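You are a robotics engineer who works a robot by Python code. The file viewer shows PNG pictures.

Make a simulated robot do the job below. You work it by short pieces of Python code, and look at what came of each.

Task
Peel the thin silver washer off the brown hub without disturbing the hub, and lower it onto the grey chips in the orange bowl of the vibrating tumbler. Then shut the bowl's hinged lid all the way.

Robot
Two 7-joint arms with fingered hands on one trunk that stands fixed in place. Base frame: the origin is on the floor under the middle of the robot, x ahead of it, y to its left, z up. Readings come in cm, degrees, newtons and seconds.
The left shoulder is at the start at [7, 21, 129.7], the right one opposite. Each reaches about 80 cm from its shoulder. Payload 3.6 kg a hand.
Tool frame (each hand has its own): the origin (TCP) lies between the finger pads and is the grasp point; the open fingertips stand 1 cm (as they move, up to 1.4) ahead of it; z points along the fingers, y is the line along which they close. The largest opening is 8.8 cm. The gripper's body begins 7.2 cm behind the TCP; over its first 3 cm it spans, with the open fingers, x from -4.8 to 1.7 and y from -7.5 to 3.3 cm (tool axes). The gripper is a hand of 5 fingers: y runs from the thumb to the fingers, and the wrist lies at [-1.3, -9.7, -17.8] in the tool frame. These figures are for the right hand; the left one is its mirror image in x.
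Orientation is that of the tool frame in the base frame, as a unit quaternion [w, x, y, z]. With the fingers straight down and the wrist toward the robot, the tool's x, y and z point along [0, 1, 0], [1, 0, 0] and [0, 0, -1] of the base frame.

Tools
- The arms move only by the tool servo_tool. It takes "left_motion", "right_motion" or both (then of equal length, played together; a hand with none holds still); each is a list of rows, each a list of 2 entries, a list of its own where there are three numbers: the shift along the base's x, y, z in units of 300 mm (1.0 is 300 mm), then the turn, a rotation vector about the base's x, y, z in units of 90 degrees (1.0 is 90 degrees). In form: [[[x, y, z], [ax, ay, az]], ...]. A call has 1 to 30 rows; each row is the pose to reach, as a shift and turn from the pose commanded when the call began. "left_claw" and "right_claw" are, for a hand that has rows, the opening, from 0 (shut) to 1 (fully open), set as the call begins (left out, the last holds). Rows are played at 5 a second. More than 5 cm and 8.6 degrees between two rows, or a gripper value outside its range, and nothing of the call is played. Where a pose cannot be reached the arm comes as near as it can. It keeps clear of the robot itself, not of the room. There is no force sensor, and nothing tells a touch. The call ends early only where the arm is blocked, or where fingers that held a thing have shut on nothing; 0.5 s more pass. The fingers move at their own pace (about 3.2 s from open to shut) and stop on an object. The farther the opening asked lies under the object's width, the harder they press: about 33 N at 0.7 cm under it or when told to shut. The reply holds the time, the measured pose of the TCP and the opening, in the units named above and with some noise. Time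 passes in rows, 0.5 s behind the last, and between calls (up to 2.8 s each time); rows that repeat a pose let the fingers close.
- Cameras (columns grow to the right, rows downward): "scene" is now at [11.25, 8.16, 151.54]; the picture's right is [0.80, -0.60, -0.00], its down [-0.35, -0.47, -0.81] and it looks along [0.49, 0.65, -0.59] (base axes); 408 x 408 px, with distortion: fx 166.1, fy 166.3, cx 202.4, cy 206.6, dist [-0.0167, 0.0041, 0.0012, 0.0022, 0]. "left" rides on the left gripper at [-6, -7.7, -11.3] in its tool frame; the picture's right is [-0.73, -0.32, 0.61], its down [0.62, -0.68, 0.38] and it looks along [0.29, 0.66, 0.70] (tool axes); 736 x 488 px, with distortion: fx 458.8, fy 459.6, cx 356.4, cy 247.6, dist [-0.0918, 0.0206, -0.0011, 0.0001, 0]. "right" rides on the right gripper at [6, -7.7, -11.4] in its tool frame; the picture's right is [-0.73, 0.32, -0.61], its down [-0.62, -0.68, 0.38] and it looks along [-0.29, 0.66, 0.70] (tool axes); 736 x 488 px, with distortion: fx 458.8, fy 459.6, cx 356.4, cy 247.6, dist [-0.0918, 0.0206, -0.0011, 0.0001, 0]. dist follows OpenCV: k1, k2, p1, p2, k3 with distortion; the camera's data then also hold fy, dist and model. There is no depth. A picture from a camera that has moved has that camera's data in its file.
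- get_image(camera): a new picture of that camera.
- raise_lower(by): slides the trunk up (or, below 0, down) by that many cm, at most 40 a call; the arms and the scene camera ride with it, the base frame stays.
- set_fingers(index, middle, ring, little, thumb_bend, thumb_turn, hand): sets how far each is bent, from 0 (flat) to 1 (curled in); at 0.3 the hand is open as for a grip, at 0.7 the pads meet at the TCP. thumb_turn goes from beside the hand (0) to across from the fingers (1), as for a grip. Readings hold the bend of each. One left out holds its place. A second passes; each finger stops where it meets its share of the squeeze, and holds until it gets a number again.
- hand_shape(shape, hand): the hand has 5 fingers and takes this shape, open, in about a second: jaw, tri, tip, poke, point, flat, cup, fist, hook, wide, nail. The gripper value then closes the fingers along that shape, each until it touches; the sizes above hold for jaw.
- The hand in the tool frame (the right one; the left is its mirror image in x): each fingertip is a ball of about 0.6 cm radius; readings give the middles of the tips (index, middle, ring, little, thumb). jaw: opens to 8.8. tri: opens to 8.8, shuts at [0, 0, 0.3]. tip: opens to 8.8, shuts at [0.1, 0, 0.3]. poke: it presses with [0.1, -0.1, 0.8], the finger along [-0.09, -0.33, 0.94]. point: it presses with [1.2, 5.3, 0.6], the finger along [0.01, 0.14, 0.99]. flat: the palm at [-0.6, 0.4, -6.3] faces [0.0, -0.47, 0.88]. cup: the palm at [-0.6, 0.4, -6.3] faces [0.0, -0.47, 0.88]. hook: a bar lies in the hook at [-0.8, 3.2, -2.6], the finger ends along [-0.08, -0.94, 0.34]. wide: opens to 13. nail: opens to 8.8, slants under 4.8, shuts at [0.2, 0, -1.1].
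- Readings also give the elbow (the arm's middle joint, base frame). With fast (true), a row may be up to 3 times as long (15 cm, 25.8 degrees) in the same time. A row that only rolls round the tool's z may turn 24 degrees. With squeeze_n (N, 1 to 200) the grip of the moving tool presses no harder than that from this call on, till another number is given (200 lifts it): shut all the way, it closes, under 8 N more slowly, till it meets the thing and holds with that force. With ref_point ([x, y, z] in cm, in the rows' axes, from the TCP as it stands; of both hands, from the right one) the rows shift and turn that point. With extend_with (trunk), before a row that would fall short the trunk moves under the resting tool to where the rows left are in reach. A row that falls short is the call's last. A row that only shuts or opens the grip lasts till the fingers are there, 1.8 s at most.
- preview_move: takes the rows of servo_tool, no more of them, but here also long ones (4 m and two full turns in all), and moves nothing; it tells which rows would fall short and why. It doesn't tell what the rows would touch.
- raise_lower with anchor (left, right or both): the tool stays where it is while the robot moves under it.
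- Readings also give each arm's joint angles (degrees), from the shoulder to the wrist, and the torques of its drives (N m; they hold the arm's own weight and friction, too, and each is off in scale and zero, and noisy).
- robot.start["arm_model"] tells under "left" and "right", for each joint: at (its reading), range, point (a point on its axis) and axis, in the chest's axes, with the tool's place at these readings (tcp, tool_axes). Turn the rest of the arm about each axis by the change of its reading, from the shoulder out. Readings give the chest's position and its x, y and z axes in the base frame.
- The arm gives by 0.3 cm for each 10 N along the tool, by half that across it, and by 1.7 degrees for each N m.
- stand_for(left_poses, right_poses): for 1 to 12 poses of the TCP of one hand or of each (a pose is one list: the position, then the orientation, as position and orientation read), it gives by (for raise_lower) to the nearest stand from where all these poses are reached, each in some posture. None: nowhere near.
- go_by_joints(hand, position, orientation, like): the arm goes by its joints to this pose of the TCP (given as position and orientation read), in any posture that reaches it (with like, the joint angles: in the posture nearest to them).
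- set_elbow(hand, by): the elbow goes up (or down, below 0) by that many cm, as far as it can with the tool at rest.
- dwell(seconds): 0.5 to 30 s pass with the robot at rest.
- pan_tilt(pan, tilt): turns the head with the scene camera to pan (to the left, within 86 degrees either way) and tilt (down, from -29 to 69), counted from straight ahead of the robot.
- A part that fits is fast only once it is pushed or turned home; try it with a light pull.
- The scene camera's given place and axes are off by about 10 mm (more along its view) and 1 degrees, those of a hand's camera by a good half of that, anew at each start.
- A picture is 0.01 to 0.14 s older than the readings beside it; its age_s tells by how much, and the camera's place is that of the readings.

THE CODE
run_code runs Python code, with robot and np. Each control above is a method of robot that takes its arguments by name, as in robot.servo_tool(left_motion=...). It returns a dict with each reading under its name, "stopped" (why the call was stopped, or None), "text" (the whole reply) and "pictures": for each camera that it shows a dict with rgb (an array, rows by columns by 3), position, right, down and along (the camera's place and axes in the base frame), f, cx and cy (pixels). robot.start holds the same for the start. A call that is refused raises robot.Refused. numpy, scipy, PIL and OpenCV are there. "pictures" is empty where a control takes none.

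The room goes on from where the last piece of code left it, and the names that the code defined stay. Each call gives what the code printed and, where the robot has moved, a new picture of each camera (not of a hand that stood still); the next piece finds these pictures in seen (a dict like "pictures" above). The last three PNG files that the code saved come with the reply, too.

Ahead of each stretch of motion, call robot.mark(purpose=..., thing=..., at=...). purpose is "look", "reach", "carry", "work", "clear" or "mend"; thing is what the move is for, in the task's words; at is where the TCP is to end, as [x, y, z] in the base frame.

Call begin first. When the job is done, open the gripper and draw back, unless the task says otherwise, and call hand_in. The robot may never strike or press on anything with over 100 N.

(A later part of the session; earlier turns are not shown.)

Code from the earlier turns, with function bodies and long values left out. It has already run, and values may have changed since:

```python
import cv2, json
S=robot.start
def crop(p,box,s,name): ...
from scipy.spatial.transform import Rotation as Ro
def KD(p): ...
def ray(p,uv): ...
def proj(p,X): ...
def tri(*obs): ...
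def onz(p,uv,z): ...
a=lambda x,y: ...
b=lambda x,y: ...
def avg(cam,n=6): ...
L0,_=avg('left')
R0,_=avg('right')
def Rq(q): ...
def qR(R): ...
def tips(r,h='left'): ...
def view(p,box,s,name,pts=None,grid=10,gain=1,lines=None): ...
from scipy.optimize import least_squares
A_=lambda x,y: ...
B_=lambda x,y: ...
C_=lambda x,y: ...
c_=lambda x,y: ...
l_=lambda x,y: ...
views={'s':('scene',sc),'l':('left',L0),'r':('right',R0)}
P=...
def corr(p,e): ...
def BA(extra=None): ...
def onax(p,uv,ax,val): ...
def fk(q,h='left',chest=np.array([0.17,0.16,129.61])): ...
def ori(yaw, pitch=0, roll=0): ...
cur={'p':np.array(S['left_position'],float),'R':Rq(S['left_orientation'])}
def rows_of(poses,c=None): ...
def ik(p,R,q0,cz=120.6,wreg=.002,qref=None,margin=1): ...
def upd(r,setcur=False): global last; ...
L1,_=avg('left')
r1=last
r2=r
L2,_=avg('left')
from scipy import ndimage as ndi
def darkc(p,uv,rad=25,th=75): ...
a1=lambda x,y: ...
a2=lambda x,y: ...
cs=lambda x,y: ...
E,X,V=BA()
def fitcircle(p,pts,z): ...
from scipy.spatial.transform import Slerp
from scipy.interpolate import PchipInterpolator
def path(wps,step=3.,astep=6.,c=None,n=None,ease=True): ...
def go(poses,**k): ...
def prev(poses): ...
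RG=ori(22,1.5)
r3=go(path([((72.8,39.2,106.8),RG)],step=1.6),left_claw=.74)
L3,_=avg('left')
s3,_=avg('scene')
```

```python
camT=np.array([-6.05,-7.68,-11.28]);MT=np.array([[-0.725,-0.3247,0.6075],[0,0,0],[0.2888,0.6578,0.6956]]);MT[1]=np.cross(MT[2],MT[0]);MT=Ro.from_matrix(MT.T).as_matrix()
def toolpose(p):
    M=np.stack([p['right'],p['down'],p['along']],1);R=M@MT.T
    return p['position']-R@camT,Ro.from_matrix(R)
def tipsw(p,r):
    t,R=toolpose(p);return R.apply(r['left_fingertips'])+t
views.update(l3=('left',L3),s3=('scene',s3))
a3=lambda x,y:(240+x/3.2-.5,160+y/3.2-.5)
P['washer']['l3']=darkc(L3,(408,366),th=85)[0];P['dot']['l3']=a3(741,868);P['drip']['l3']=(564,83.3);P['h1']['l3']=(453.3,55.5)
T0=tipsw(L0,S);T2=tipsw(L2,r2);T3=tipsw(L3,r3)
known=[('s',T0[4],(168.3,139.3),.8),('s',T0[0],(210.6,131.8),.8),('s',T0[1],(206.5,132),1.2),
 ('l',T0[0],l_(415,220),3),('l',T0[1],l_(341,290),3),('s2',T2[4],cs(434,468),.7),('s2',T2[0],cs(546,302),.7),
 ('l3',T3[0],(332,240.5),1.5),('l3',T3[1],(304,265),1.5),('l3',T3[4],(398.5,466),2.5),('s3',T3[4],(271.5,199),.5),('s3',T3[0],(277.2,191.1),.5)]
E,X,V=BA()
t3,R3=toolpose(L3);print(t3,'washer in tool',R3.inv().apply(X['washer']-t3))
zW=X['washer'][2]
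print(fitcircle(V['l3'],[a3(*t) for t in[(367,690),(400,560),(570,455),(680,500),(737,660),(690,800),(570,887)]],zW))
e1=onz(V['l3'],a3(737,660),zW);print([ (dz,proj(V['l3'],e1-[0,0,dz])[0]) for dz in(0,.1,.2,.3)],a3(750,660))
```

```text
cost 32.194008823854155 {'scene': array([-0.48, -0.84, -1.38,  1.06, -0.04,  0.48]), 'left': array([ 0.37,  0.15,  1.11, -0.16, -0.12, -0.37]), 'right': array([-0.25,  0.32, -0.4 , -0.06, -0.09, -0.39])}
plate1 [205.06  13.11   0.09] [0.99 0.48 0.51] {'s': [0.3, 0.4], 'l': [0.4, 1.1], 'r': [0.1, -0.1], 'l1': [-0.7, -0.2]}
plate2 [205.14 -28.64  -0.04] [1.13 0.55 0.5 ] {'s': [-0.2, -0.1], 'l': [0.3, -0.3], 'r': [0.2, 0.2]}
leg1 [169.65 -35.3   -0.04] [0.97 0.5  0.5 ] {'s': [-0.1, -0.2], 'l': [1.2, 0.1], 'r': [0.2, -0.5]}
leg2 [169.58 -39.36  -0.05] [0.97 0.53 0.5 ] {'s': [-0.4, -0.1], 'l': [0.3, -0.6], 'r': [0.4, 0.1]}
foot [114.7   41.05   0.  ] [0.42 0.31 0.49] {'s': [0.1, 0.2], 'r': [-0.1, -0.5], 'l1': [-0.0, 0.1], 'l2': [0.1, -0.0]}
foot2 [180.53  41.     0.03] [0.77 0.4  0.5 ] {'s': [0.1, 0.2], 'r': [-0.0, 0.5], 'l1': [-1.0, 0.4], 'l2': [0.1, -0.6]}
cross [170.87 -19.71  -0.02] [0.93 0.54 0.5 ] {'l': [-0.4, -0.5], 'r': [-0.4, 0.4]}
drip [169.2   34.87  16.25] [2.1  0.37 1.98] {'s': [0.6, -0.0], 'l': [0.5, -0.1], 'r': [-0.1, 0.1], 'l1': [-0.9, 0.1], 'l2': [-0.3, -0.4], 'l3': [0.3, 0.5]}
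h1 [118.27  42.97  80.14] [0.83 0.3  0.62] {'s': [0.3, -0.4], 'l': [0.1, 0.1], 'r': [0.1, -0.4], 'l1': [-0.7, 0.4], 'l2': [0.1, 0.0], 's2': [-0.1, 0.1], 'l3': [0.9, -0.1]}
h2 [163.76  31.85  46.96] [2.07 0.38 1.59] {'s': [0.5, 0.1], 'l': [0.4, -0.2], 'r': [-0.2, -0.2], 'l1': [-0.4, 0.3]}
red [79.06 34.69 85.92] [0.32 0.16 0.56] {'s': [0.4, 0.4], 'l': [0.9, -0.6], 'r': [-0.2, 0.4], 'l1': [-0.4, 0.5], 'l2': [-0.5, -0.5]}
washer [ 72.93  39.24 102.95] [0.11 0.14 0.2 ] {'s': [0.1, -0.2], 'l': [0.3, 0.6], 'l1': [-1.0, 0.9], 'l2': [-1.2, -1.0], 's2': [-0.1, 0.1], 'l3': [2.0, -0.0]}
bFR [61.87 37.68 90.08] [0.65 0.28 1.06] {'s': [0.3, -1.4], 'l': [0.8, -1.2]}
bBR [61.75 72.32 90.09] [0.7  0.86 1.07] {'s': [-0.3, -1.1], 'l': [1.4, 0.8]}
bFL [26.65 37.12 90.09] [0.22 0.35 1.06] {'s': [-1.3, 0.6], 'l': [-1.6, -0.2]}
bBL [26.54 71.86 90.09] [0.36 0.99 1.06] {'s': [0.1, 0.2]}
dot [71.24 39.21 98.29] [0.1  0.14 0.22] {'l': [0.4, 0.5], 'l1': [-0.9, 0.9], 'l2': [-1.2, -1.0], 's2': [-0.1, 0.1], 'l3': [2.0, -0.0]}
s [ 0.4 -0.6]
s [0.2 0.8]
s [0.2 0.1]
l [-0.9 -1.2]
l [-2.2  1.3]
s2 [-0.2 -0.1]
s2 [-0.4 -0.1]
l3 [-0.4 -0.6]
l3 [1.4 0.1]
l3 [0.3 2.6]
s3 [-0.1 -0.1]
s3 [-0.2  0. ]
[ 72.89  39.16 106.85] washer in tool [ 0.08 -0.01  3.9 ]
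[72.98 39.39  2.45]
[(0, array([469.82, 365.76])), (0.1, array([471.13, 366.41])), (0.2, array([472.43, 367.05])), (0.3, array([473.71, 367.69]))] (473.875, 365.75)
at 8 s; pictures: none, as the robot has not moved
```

```python
G=np.array([72.88,39.36,102.9])
robot.mark(purpose='reach',thing='thin silver washer',at=G.tolist())
r4=go(path([(G,RG)],step=1.0))
L4,_=avg('left');s4,_=avg('scene')
print(toolpose(L4)[0],tipsw(L4,r4))
view(L4,(240,160,520,488),3.2,'a.png',np.r_[proj(corr(L4,E['left']),tipsw(L4,r4)),proj(corr(L4,E['left']),X['washer'])],grid=20,gain=1.2)
view(s4,(245,170,305,230),16,'c.png',proj(corr(s4,E['scene']),tipsw(L4,r4)),gain=1.3)
```

```text
stopped: None
time: 9.8
left_position: [72.9, 39.33, 102.82]
left_orientation: [0.007, 0.559, 0.829, 0.008]
left_opening: 6.58
left_shape: tri
left_bend: [0.41, 0.4, 0.95, 0.96, 0.39, 0.99]
left_fingertips: [[-0.74, 3.84, 0.32], [0.62, 3.77, 0.33], [2.12, -0.5, -4.7], [3.06, -0.73, -5.23], [0.01, -3.93, 0.31]]
left_joint angles: [87.1, 36.0, -82.1, 42.0, 64.3, -58.8, 32.8]
left_joint torques: [14.02, 1.15, 4.62, 1.42, -0.05, 0.42, 0.2]
left_elbow: [33.47, 36.72, 119.59]
left joints allow a turn about the tool's z of: [30.0, -30.0]
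trunk travel left (down, up): [-74.3, 19.7]
chest position: [0.43, 0.16, 120.65]
chest axes: [[1.0, 0.0, -0.0034], [0.0, 1.0, -0.0011], [0.0034, 0.0011, 1.0]]
head pan, tilt: [53.0, 35.8]
[ 72.94  39.38 102.88] [[ 76.79  40.13 102.64]
 [ 76.21  41.37 102.63]
 [ 71.59  41.14 107.56]
 [ 71.01  41.92 108.08]
 [ 69.3   37.92 102.49]]
at 10 s; pictures: scene, left, a.png, c.png
```

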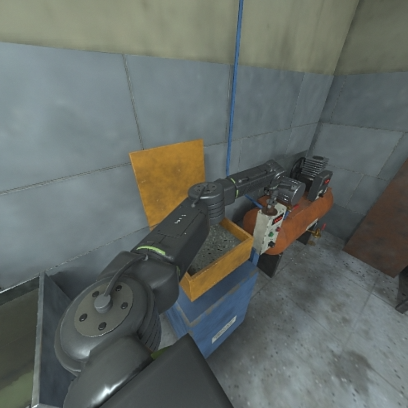

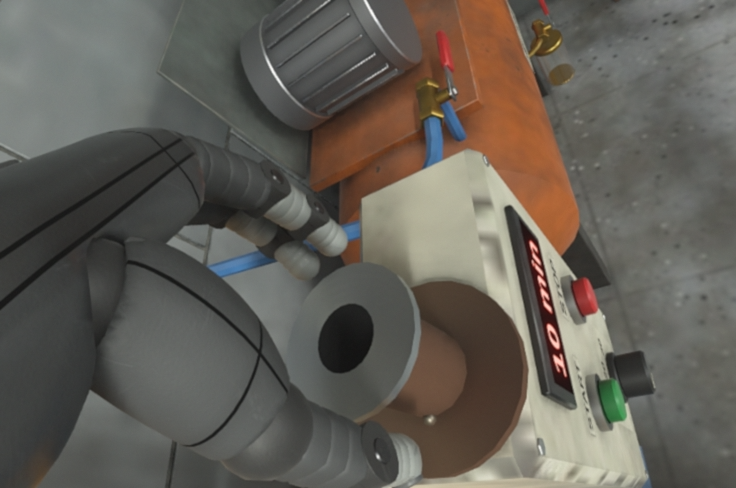

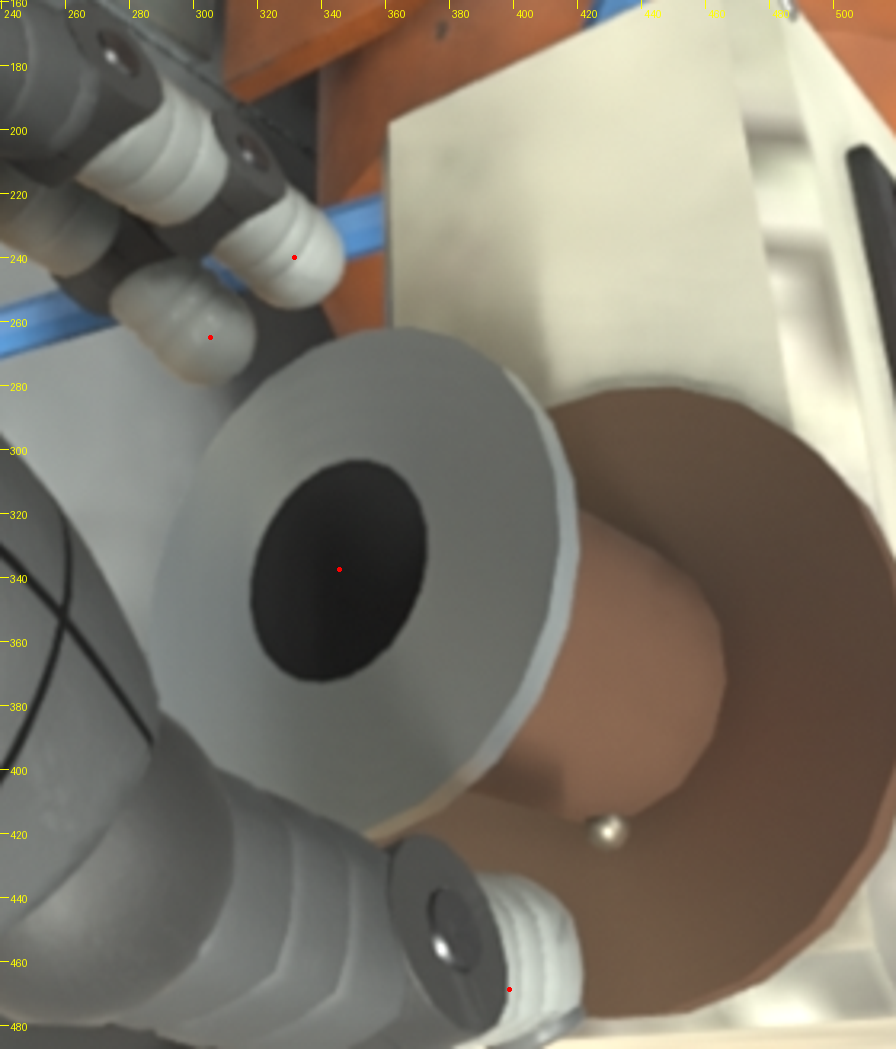

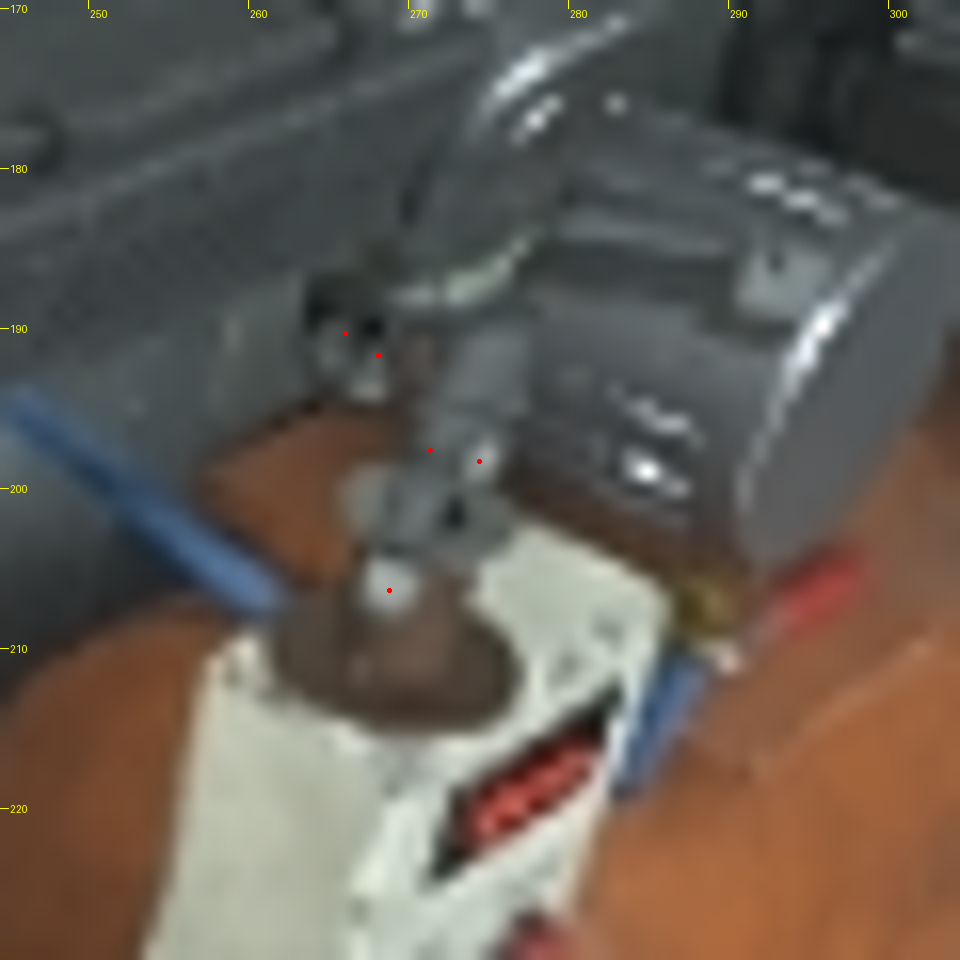

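```python
robot.mark(purpose='reach',thing='thin silver washer',at=G.tolist())
r5=go([(G,RG)],left_claw=0.0,squeeze_n=6)
L5,_=avg('left')
print(toolpose(L5)[0],tipsw(L5,r5))
view(L5,(240,160,560,488),3,'a.png',np.r_[proj(corr(L5,E['left']),tipsw(L5,r5)),proj(corr(L5,E['left']),[X['washer'],X['dot']])],grid=20,gain=1.2)
```

```text
stopped: None
time: 12.8
left_position: [72.91, 39.36, 102.79]
left_orientation: [0.007, 0.559, 0.829, 0.008]
left_opening: 2.76
left_shape: tri
left_bend: [0.57, 0.66, 1.0, 1.0, 0.55, 1.0]
left_fingertips: [[-0.73, 2.02, 0.22], [0.74, 1.0, 0.27], [2.16, -0.43, -5.32], [3.1, -0.53, -5.74], [0.06, -2.72, 0.26]]
left_joint angles: [87.1, 36.0, -82.1, 42.1, 64.3, -58.8, 32.8]
left_joint torques: [14.73, 0.32, 4.74, 1.5, 0.09, 0.35, 0.19]
left_elbow: [33.47, 36.72, 119.59]
left joints allow a turn about the tool's z of: [30.0, -30.0]
trunk travel left (down, up): [-74.3, 19.7]
chest position: [0.45, 0.19, 120.65]
chest axes: [[1.0, 0.0, -0.0036], [0.0, 1.0, -0.0013], [0.0036, 0.0013, 1.0]]
head pan, tilt: [53.0, 35.8]
[ 72.95  39.41 102.85] [[ 75.1   39.49 102.67]
 [ 73.61  40.47 102.6 ]
 [ 71.64  41.23 108.15]
 [ 71.18  42.06 108.57]
 [ 70.41  38.45 102.53]]
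at 13 s; pictures: scene, left, a.png
```

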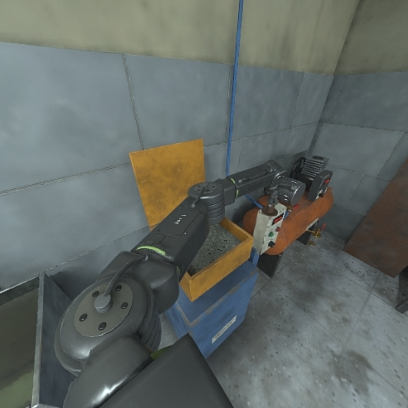

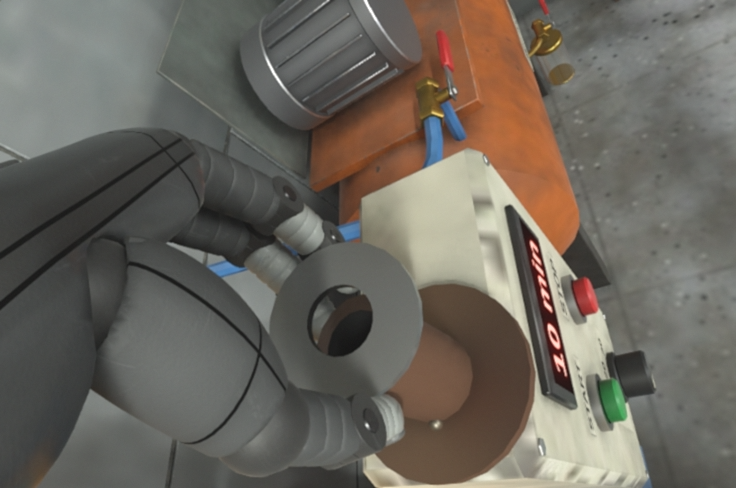

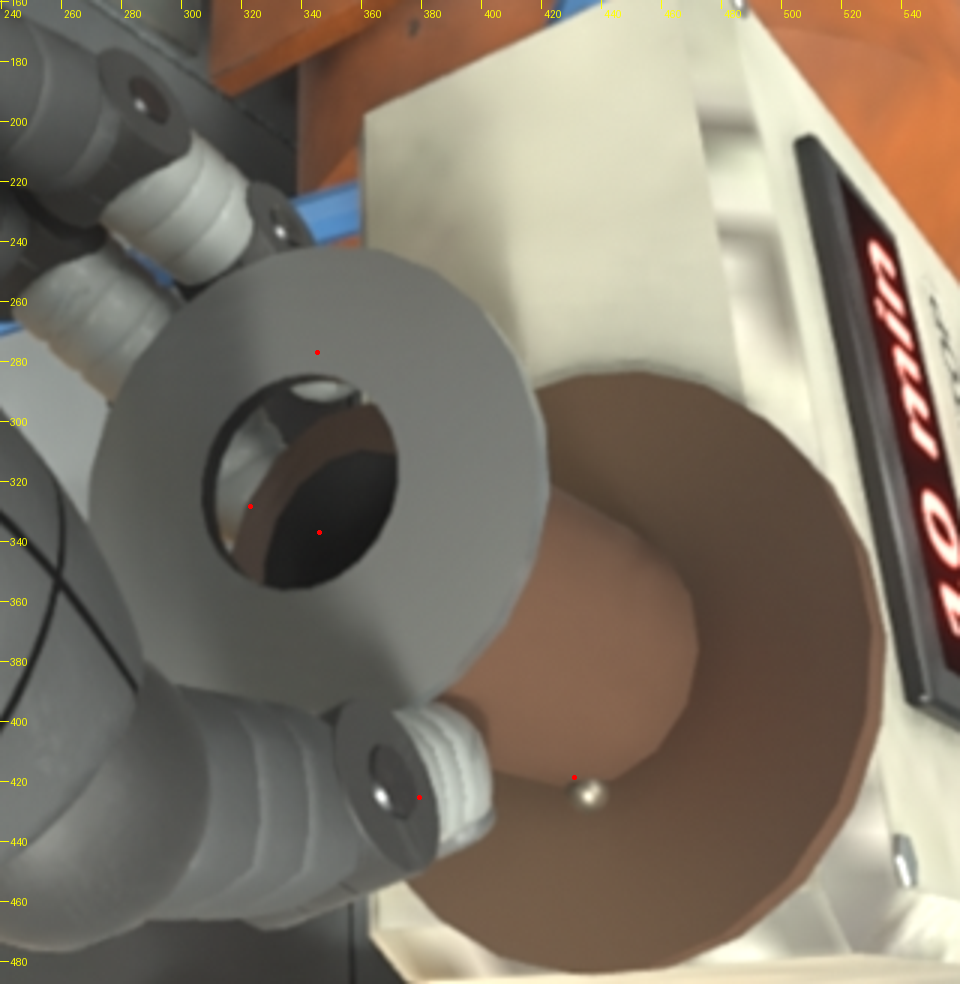

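```python
a5=lambda x,y:(240+x/3-.5,160+y/3-.5)
def fitdisc(p,outer,inner,x0,Ro_=2.42,Ri=1.0):
    def f(x):
        c=x[:3];n=Ro.from_rotvec([x[3],x[4],0]).apply([0,0,1]);r=[]
        for pts,rad in((outer,Ro_),(inner,Ri)):
            for uv in pts:
                o,d=ray(p,uv);Xp=o+d*((c-o)@n)/(d@n);r.append(np.linalg.norm(Xp-c)-rad)
        return r
    o=least_squares(f,x0);return o.x[:3],Ro.from_rotvec([o.x[3],o.x[4],0]).apply([0,0,1]),np.abs(o.fun).max()
c4=corr(L4,E['left']);c5=corr(L5,E['left'])
print('before',fitcircle(c4,[a3(*t) for t in[(152,630),(200,460),(300,355),(405,326),(500,370),(560,530),(520,700),(440,790)]],102.95),fitcircle(c4,[a3(*t) for t in[(250,595),(358,459),(428,545),(320,682)]],102.95))
out=[a5(*t) for t in[(89,500),(125,370),(230,274),(345,247),(470,300),(535,395),(545,490),(515,595),(440,688),(105,600)]]
inn=[a5(*t) for t in[(202,495),(235,412),(315,374),(380,405),(398,470),(365,550),(290,590),(225,560)]]
t5,R5=toolpose(L5)
c,n,e=fitdisc(c5,out,inn,[73,39.4,103.7,.1,-.3]);print(c,n,e,'tool',R5.inv().apply(c-t5),R5.inv().apply(n))
n4=fitcircle(c4,[a3(*t) for t in[(726,680),(715,615),(683,785),(570,820)]],98.2);n5=fitcircle(c5,[a5(*t) for t in[(698,650),(690,592),(657,753),(555,787)]],98.2)
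print('neck',n4,n5,R5.inv().apply(np.r_[n5[:2],102.7]-t5))
print('dot',onz(c4,a3(608,832),98.29),onz(c5,a5(589,795),98.29))
view(L5,(260,210,430,450),4.5,'a.png',grid=20,gain=1.7)
s5,_=avg('scene');view(s5,(250,180,295,225),20,'c.png',gain=1.4)
```

```text
before [72.95 39.29  2.41] [72.96 39.3   1.05]
[ 73.3   39.12 103.42] [-0.15 -0.24  0.96] 0.06543012817244098 tool [-0.41  0.23 -0.56] [-0.17 -0.21 -0.96]
neck [72.9  39.24  1.57] [72.71 39.09  1.59] [-0.21 -0.35  0.14]
dot [71.21 39.26 98.29] [71.02 39.04 98.29]
at 13 s; pictures: a.png, c.png
```

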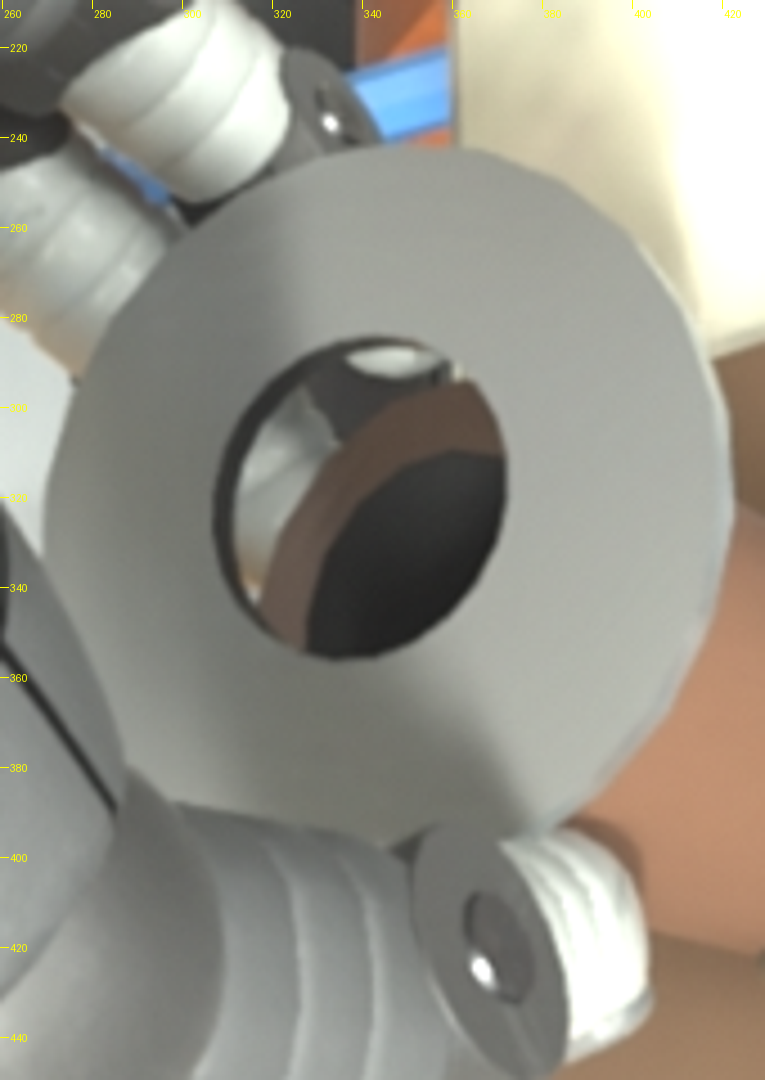

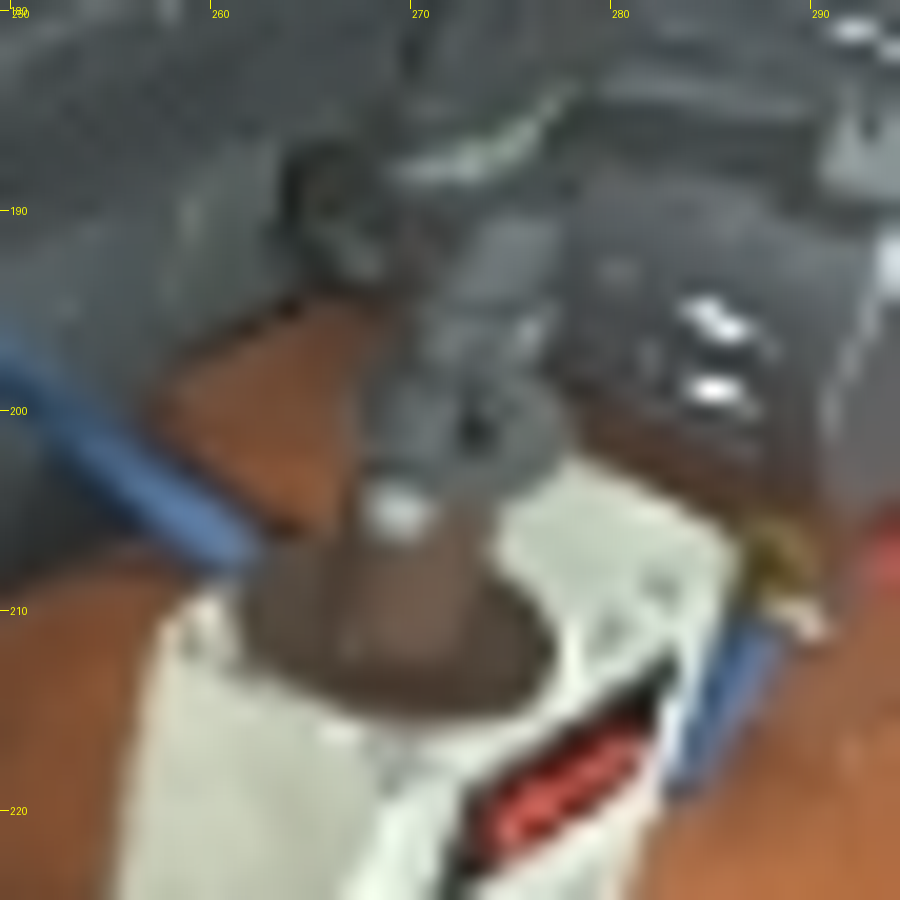

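```python
robot.mark(purpose='mend',thing='thin silver washer',at=G.tolist())
r6=robot.set_fingers(middle=0.60,hand='left');upd(r6)
L6,_=avg('left')
view(L6,(240,160,560,488),3,'a.png',np.r_[proj(corr(L6,E['left']),tipsw(L6,r6)),proj(corr(L6,E['left']),[X['washer'],X['dot']])],grid=20,gain=1.2)
```

```text
stopped: None
time: 13.7
left_position: [72.86, 39.32, 102.8]
left_orientation: [0.007, 0.559, 0.829, 0.008]
left_opening: 3.29
left_shape: fingers
left_bend: [0.56, 0.62, 1.0, 1.0, 0.54, 1.0]
left_fingertips: [[-0.82, 2.1, 0.32], [0.61, 1.47, 0.29], [2.16, -0.43, -5.32], [3.1, -0.53, -5.74], [0.06, -2.72, 0.26]]
left_joint angles: [87.1, 36.1, -82.1, 42.2, 64.3, -58.9, 32.9]
left_joint torques: [14.21, 1.95, 4.68, 1.54, -0.11, 0.57, 0.25]
left_elbow: [33.66, 36.8, 119.56]
trunk travel left (down, up): [-74.3, 19.7]
chest position: [0.42, 0.15, 120.64]
chest axes: [[1.0, -0.0001, -0.0033], [0.0001, 1.0, -0.001], [0.0033, 0.001, 1.0]]
head pan, tilt: [53.0, 35.8]
at 14 s; pictures: scene, left, a.png
```

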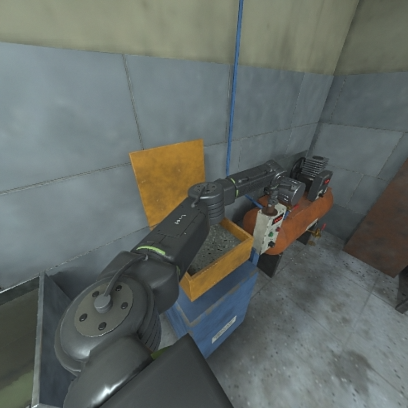

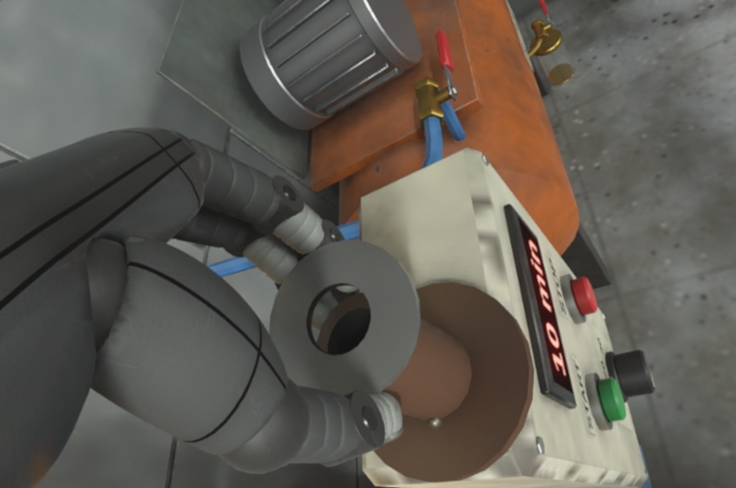

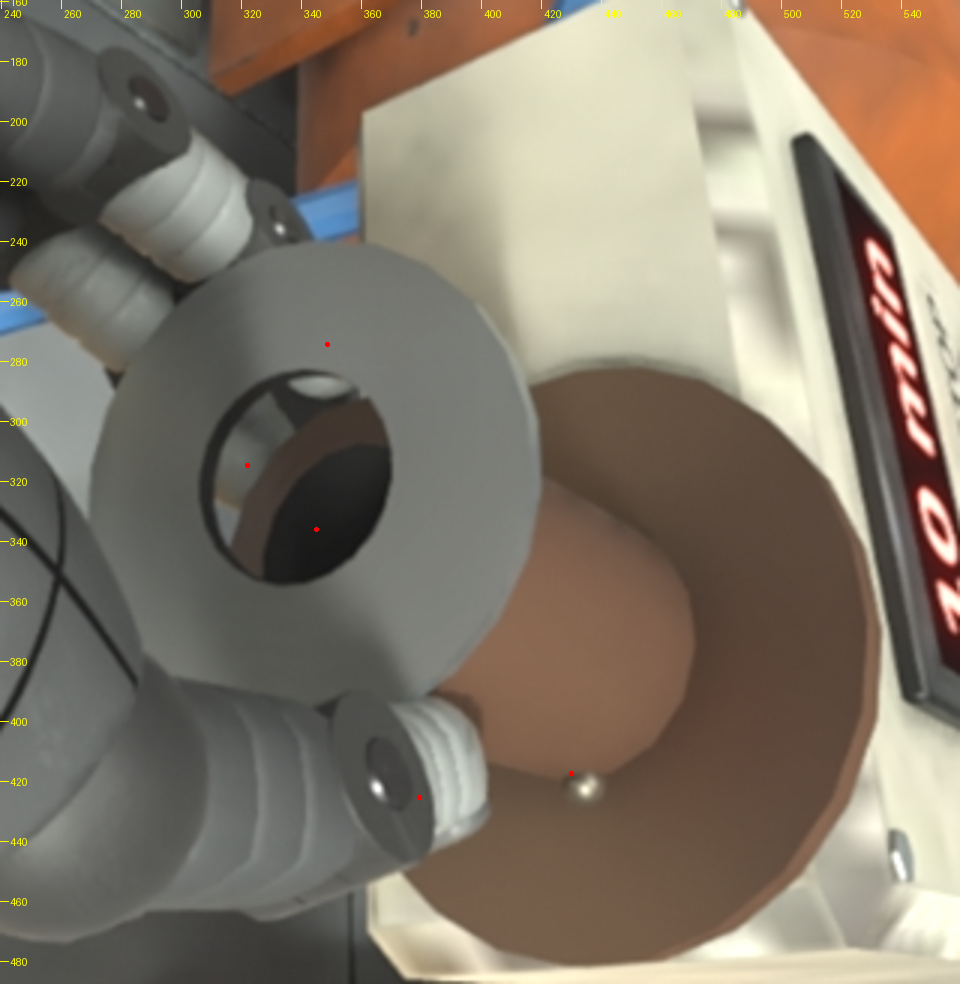

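```python
robot.mark(purpose='work',thing='thin silver washer',at=(G+[0,0,.6]).tolist())
r7=go(path([(G+[0,0,.6],RG)],n=3,ease=False))
L7,_=avg('left');c7=corr(L7,E['left'])
d6=onz(corr(L6,E['left']),a5(585,789),98.29);print(d6)
view(L7,(240,160,560,488),3,'a.png',proj(c7,[d6]),grid=20,gain=1.2)
```

```text
stopped: None
time: 14.7
left_position: [72.93, 39.38, 103.41]
left_orientation: [0.007, 0.559, 0.829, 0.009]
left_opening: 3.29
left_shape: fingers
left_bend: [0.56, 0.62, 1.0, 1.0, 0.54, 1.0]
left_fingertips: [[-0.82, 2.1, 0.32], [0.61, 1.47, 0.29], [2.16, -0.43, -5.32], [3.1, -0.53, -5.74], [0.11, -2.58, 0.34]]
left_joint angles: [87.6, 35.9, -81.9, 41.9, 64.4, -59.4, 32.4]
left_joint torques: [15.16, 0.21, 5.0, 1.3, -0.06, 0.59, 0.22]
left_elbow: [33.26, 36.78, 120.03]
left joints allow a turn about the tool's z of: [30.0, -30.0]
trunk travel left (down, up): [-74.3, 19.7]
chest position: [0.42, 0.16, 120.64]
chest axes: [[1.0, 0.0, -0.0033], [0.0, 1.0, -0.0011], [0.0033, 0.0011, 1.0]]
head pan, tilt: [53.0, 35.8]
[71.04 39.05 98.29]
at 15 s; pictures: scene, left, a.png
```

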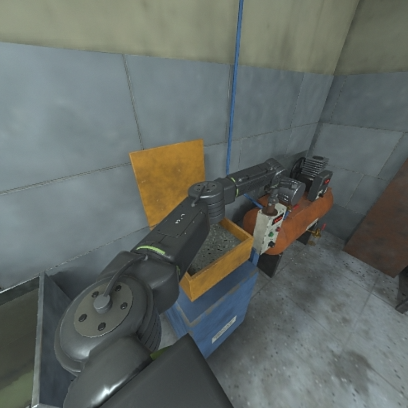

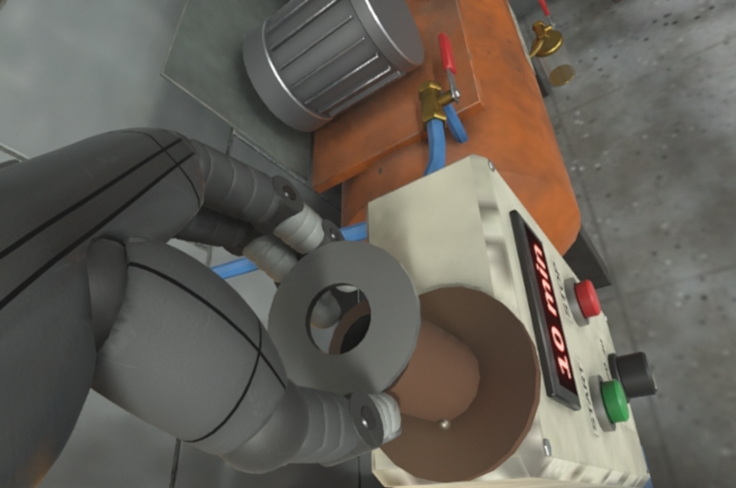

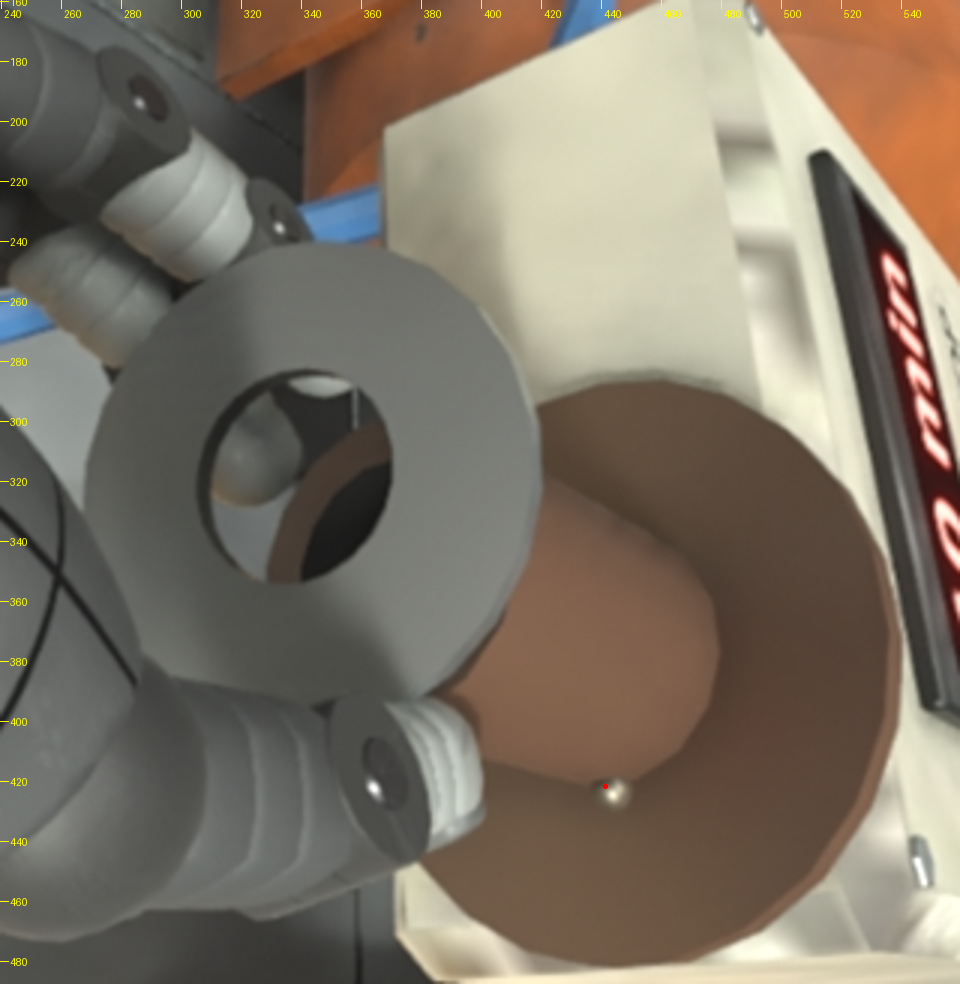

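```python
RB=ori(35,0);pB=np.array([46,53,94.])
up=[(G+[0,0,z],RG) for z in(1.1,1.8,2.6,3.3)]
ps=up+path([((69,40.5,106.8),ori(23,1)),((57,46.5,104),ori(29,0)),((48,52,98),ori(34,0)),(pB,RB)],step=2.4,c={'p':up[-1][0],'R':RG})
pv=robot.preview_move(left_motion=rows_of(ps))['text'];print(len(ps),pv)
if pv.startswith('every'):
    robot.mark(purpose='carry',thing='thin silver washer',at=pB.tolist())
    r8=go(ps);L8,_=avg('left');s8,_=avg('scene')
    view(s8,(115,125,305,315),5,'c.png',gain=1.3)
```

```text
22 every row is in reach
left fingertips at the last pose, as now bent (base frame): [[48.2, 53.5, 93.6], [47.0, 54.3, 93.6], [44.6, 54.5, 99.3], [43.9, 55.3, 99.7], [43.9, 51.6, 93.7]]
stopped: None
time: 20.4
left_position: [46.03, 53.11, 93.86]
left_orientation: [-0.002, 0.464, 0.886, -0.003]
left_opening: 3.29
left_shape: fingers
left_bend: [0.56, 0.62, 1.0, 1.0, 0.54, 1.0]
left_fingertips: [[-0.82, 2.1, 0.32], [0.61, 1.47, 0.29], [2.16, -0.43, -5.32], [3.1, -0.53, -5.74], [0.11, -2.58, 0.34]]
left_joint angles: [74.0, 91.0, -89.9, 103.3, 52.8, -52.9, 63.0]
left_joint torques: [5.87, 4.87, 7.51, 0.92, -0.21, 0.28, 0.26]
left_elbow: [9.28, 51.87, 120.13]
left joints allow a turn about the tool's z of: [100.0, -40.0]
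trunk travel left (down, up): [-74.3, 19.7]
chest position: [0.35, 0.11, 120.58]
chest axes: [[1.0, 0.0, -0.0024], [0.0, 1.0, -0.0018], [0.0024, 0.0018, 1.0]]
head pan, tilt: [53.0, 35.8]
at 20 s; pictures: scene, left, c.png
```

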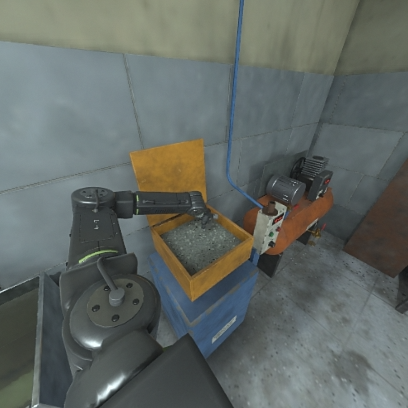

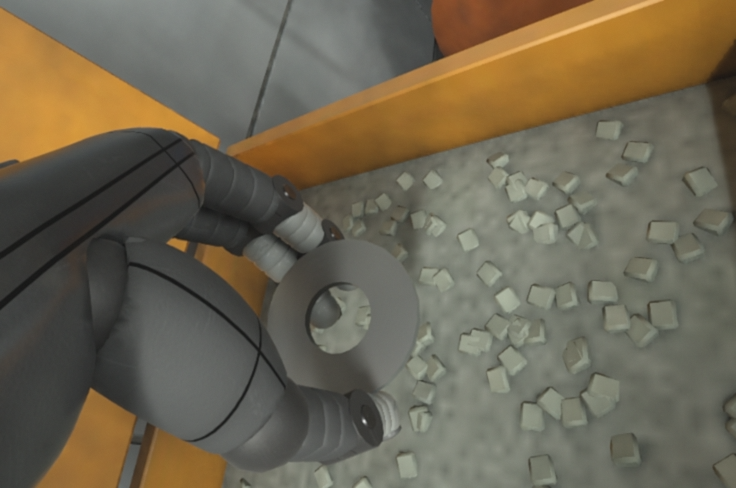

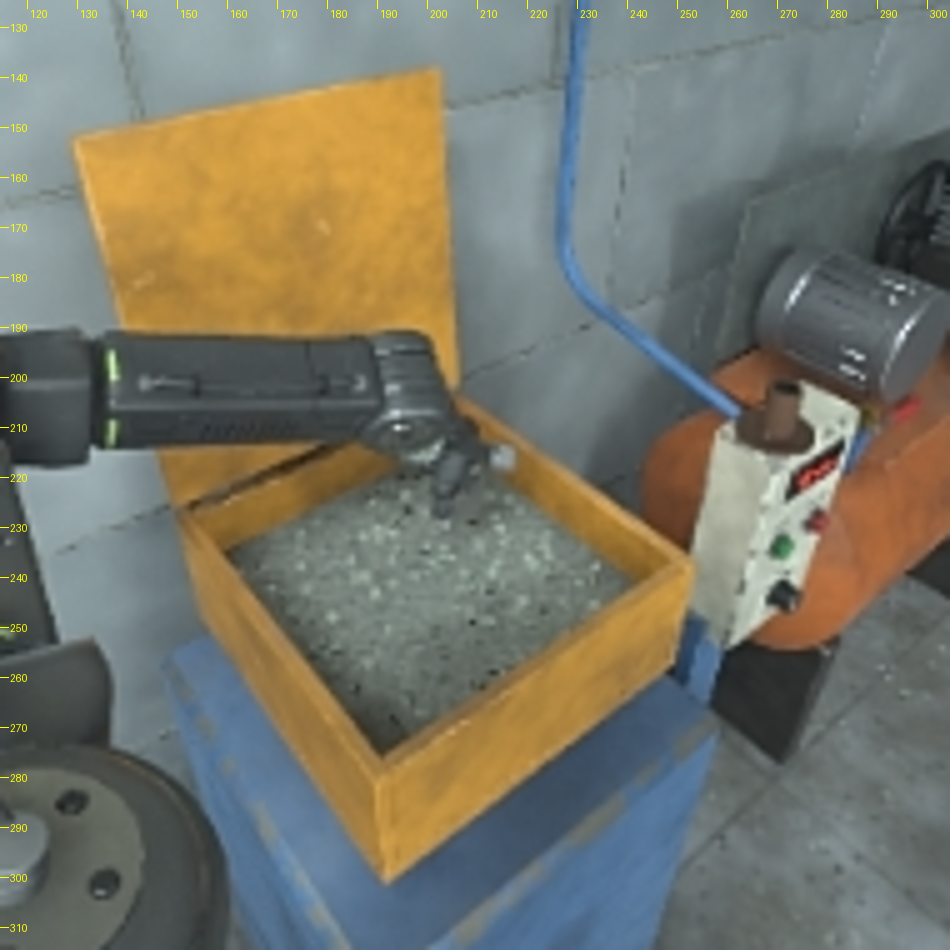

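```python
EL=E['left'].copy();EL[:3]-=0.65*np.array([-0.02,0.19,0.98]);print(EL)
c0=corr(L0,EL);c8=corr(L8,EL)
def ortho(p,z,xr=(40,60),yr=(40,64),res=.1):
    xs=np.arange(*xr,res);ys=np.arange(*yr,res);XX,YY=np.meshgrid(xs,ys)
    uv=proj(p,np.c_[XX.ravel(),YY.ravel(),np.full(XX.size,z)]).reshape(*XX.shape,2).astype(np.float32)
    g=np.asarray(p['rgb'],np.float32).mean(2)
    return cv2.remap(g,uv[...,0],uv[...,1],cv2.INTER_LINEAR),uv
hp=lambda g:ndi.gaussian_filter(g,1.5)-ndi.gaussian_filter(g,8)
for z in np.arange(82,88,.5):
    A,_=ortho(c0,z,(42,60),(40,54));B,uv=ortho(c8,z,(42,60),(40,54))
    m=cv2.matchTemplate(hp(A),hp(B)[20:-30,30:-20],cv2.TM_CCOEFF_NORMED);_,mx,_,loc=cv2.minMaxLoc(m)
    print(z,round(float(m[20,30]),2),round(mx,2),(loc[0]-30)/10,(loc[1]-20)/10)
print('chip',tri((c0,(457,340)),(c8,(404,180))))
print('bBR',tri((c0,P['bBR']['l']),(c8,(227,148))),'lid corner',tri((c0,l_(499,680)),(c8,(219,138))))
view(L8,(0,0,368,488),2.2,'a.png',grid=20)
```

```text
[ 0.38  0.03  0.48 -0.16 -0.12 -0.37]
82.0 0.49 0.5 0.0 0.1
82.5 0.48 0.48 0.0 0.0
83.0 0.46 0.46 0.0 0.0
83.5 0.41 0.41 0.0 0.0
84.0 0.35 0.35 0.0 0.0
84.5 0.29 0.29 0.0 0.0
85.0 0.23 0.23 0.0 -0.1
85.5 0.16 0.19 -2.2 -0.9
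86.0 0.1 0.22 -2.2 -1.0
86.5 0.05 0.24 -2.2 -1.1
87.0 0.01 0.25 -2.2 -1.2
87.5 -0.01 0.24 -2.3 -1.2
chip (array([51.26, 49.72, 95.95]), [1.38, 1.38])
bBR (array([63.  , 73.73, 88.22]), [0.1, 0.1]) lid corner (array([62.78, 73.11, 89.48]), [0.07, 0.07])
at 20 s; pictures: a.png
```

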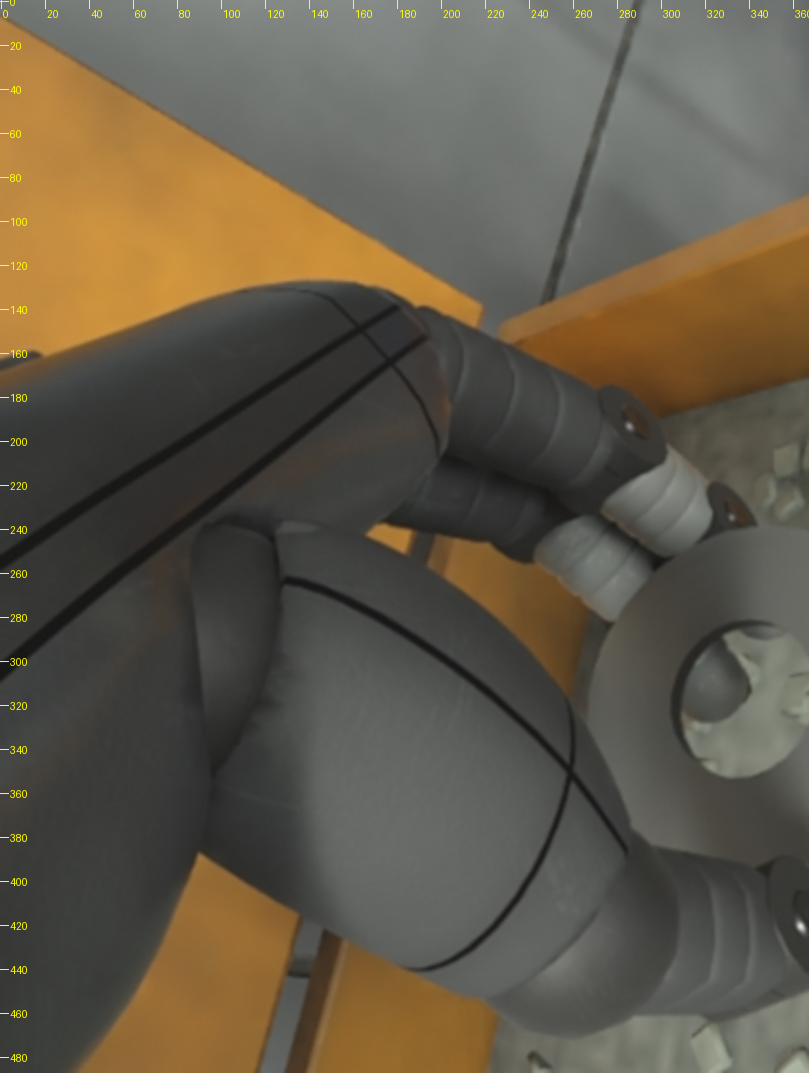

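```python
print([onax(c8,uv,0,61.5) for uv in[(540,122),(400,163),(700,84)]])
pB2=np.array([46,53,87.])
robot.mark(purpose='carry',thing='thin silver washer',at=pB2.tolist())
r9=go(path([(pB2,RB)],step=1.8));L9,_=avg('left');c9=corr(L9,EL)
for z in np.arange(80.5,84.6,.25):
    A,ua=ortho(c8,z,(46,60),(45,56),.05);B,ub=ortho(c9,z,(46,60),(45,56),.05)
    m=np.ones(A.shape,bool)
    for u in(ua,ub):m&=(u[...,0]>445)&(u[...,0]<725)&(u[...,1]<478)
    print(z,m.sum(),round(np.corrcoef(hp(A)[m],hp(B)[m])[0,1],2))
```

```text
[array([61.5 , 50.67, 82.44]), array([61.5 , 60.7 , 82.12]), array([61.5 , 42.66, 82.12])]
stopped: None
time: 21.8
left_position: [46.07, 52.94, 86.98]
left_orientation: [-0.002, 0.464, 0.886, -0.003]
left_opening: 3.29
left_shape: fingers
left_bend: [0.56, 0.62, 1.0, 1.0, 0.54, 1.0]
left_fingertips: [[-0.82, 2.1, 0.32], [0.61, 1.47, 0.29], [2.16, -0.43, -5.32], [3.1, -0.53, -5.74], [0.11, -2.58, 0.34]]
left_joint angles: [66.6, 86.2, -94.2, 97.9, 44.3, -43.9, 72.7]
left_joint torques: [6.11, 6.81, 6.66, 1.22, -0.21, 0.24, 0.28]
left_elbow: [11.23, 51.41, 118.32]
left joints allow a turn about the tool's z of: [20.0, -100.0]
trunk travel left (down, up): [-74.3, 19.7]
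chest position: [0.35, 0.12, 120.59]
chest axes: [[1.0, 0.0, -0.0024], [0.0, 1.0, -0.0018], [0.0024, 0.0018, 1.0]]
head pan, tilt: [53.0, 35.8]
80.5 48034 -0.0
80.75 47303 0.03
81.0 46574 0.07
81.25 45841 0.13
81.5 45115 0.21
81.75 44385 0.3
82.0 43654 0.43
82.25 42927 0.58
82.5 42191 0.72
82.75 41462 0.85
83.0 40732 0.92
83.25 39998 0.91
83.5 39270 0.82
83.75 38537 0.66
84.0 37803 0.49
84.25 37074 0.32
84.5 36340 0.19
at 22 s; pictures: scene, left
```

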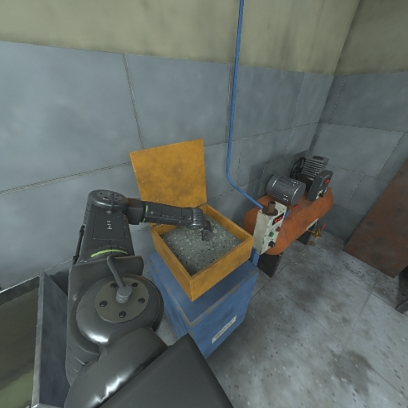

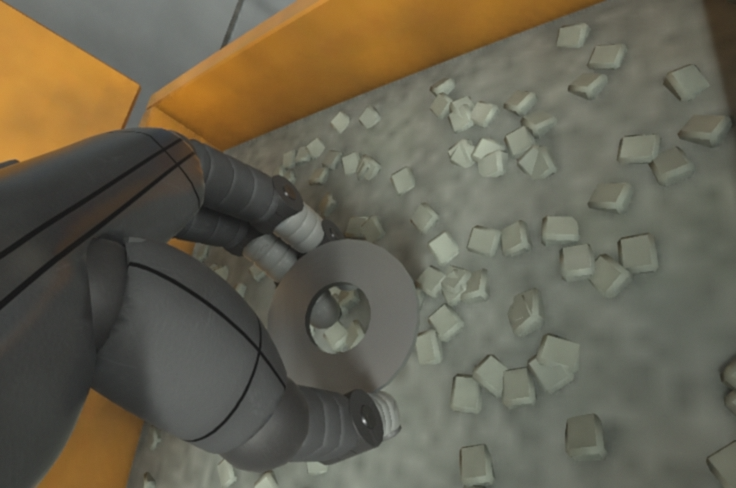

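```python
def edge_pts(p,us,v0,v1):
    im=np.asarray(p['rgb'],float);o=ndi.gaussian_filter((im[...,0]-im[...,2])/(im.sum(2)+1),1);out=[]
    for u in us:
        g=np.diff(o[v0:v1,u]);out.append((u,v0+np.argmin(g)+.5))
    return out
e8=edge_pts(L8,range(420,680,40),70,175);e9=edge_pts(L9,range(320,560,40),5,125)
for z in[82.2,82.4,82.6,82.8,83,83.2]:
    print(z,np.mean([onz(c8,uv,z)[0] for uv in e8]).round(2),np.mean([onz(c9,uv,z)[0] for uv in e9]).round(2))
for z in np.arange(82,83.6,.2):
    A,ua=ortho(c8,z,(46,60),(45,56),.05);B,ub=ortho(c9,z,(46,60),(45,56),.05)
    m=~ndi.binary_dilation(np.abs(hp(B))>6,iterations=12)
    for u in(ua,ub):m&=(u[...,0]>445)&(u[...,0]<715)&(u[...,1]<468)
    print(round(z,1),m.sum(),round(np.corrcoef(hp(A)[m],hp(B)[m])[0,1],2))
print('bBR',tri((c0,P['bBR']['l']),(c8,(227,147)),(c9,(152,94))),tri((c8,(227,147)),(c9,(152,94))),'lid corner',tri((c0,l_(499,680)),(c8,(219,138)),(c9,(140,85))))
```

```text
82.2 61.5 61.73
82.4 61.34 61.5
82.6 61.17 61.26
82.8 61.01 61.03
83 60.85 60.79
83.2 60.69 60.56
82.0 4748 0.69
82.2 4546 0.79
82.4 4278 0.87
82.6 4065 0.92
82.8 4026 0.95
83.0 3682 0.95
83.2 3346 0.91
83.4 3167 0.84
bBR (array([63.06, 73.66, 88.28]), [0.01, 0.11, 0.11]) (array([62.9 , 73.42, 88.38]), [0.11, 0.11]) lid corner (array([62.83, 73.13, 89.44]), [0.1, 0.05, 0.06])
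at 22 s; pictures: none, as the robot has not moved
```

```python
pB3=np.array([46,53,83.85])
robot.mark(purpose='carry',thing='thin silver washer',at=pB3.tolist())
r10=go(path([(pB3,RB)],step=.8))
robot.mark(purpose='clear',thing='thin silver washer',at=pB3.tolist())
r11=robot.set_fingers(index=.43,middle=.43,thumb_bend=.44,hand='left');upd(r11)
L11,_=avg('left')
```

```text
stopped: None
time: 23.2
left_position: [46.06, 53.09, 83.82]
left_orientation: [-0.002, 0.464, 0.886, -0.003]
left_opening: 3.29
left_shape: fingers
left_bend: [0.56, 0.62, 1.0, 1.0, 0.54, 1.0]
left_fingertips: [[-0.82, 2.1, 0.32], [0.61, 1.47, 0.29], [2.16, -0.43, -5.32], [3.1, -0.53, -5.74], [0.11, -2.58, 0.34]]
left_joint angles: [70.0, 83.1, -103.2, 94.3, 40.1, -39.7, 78.4]
left_joint torques: [6.39, 6.47, 6.42, 0.8, -0.19, 0.24, 0.29]
left_elbow: [12.96, 50.87, 117.72]
left joints allow a turn about the tool's z of: [20.0, -110.0]
trunk travel left (down, up): [-74.3, 19.7]
chest position: [0.28, 0.21, 120.65]
chest axes: [[1.0, 0.0, -0.0025], [0.0, 1.0, -0.0018], [0.0025, 0.0018, 1.0]]
head pan, tilt: [53.0, 35.8]
stopped: None
time: 24.6
left_position: [46.07, 53.07, 83.85]
left_orientation: [-0.001, 0.464, 0.886, -0.003]
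left_opening: 5.59
left_shape: fingers
left_bend: [0.44, 0.51, 1.0, 1.0, 0.45, 1.0]
left_fingertips: [[-0.72, 3.42, 0.25], [0.89, 2.67, 0.4], [2.16, -0.43, -5.32], [3.1, -0.53, -5.74], [0.22, -3.58, 0.23]]
left_joint angles: [70.0, 83.1, -103.1, 94.3, 40.1, -39.7, 78.4]
left_joint torques: [6.67, 6.53, 6.32, 0.84, -0.1, 0.16, 0.22]
left_elbow: [12.96, 50.87, 117.72]
trunk travel left (down, up): [-74.3, 19.7]
chest position: [0.27, 0.2, 120.65]
chest axes: [[1.0, 0.0, -0.0024], [0.0, 1.0, -0.0017], [0.0024, 0.0017, 1.0]]
head pan, tilt: [53.0, 35.8]
at 25 s; pictures: scene, left
```

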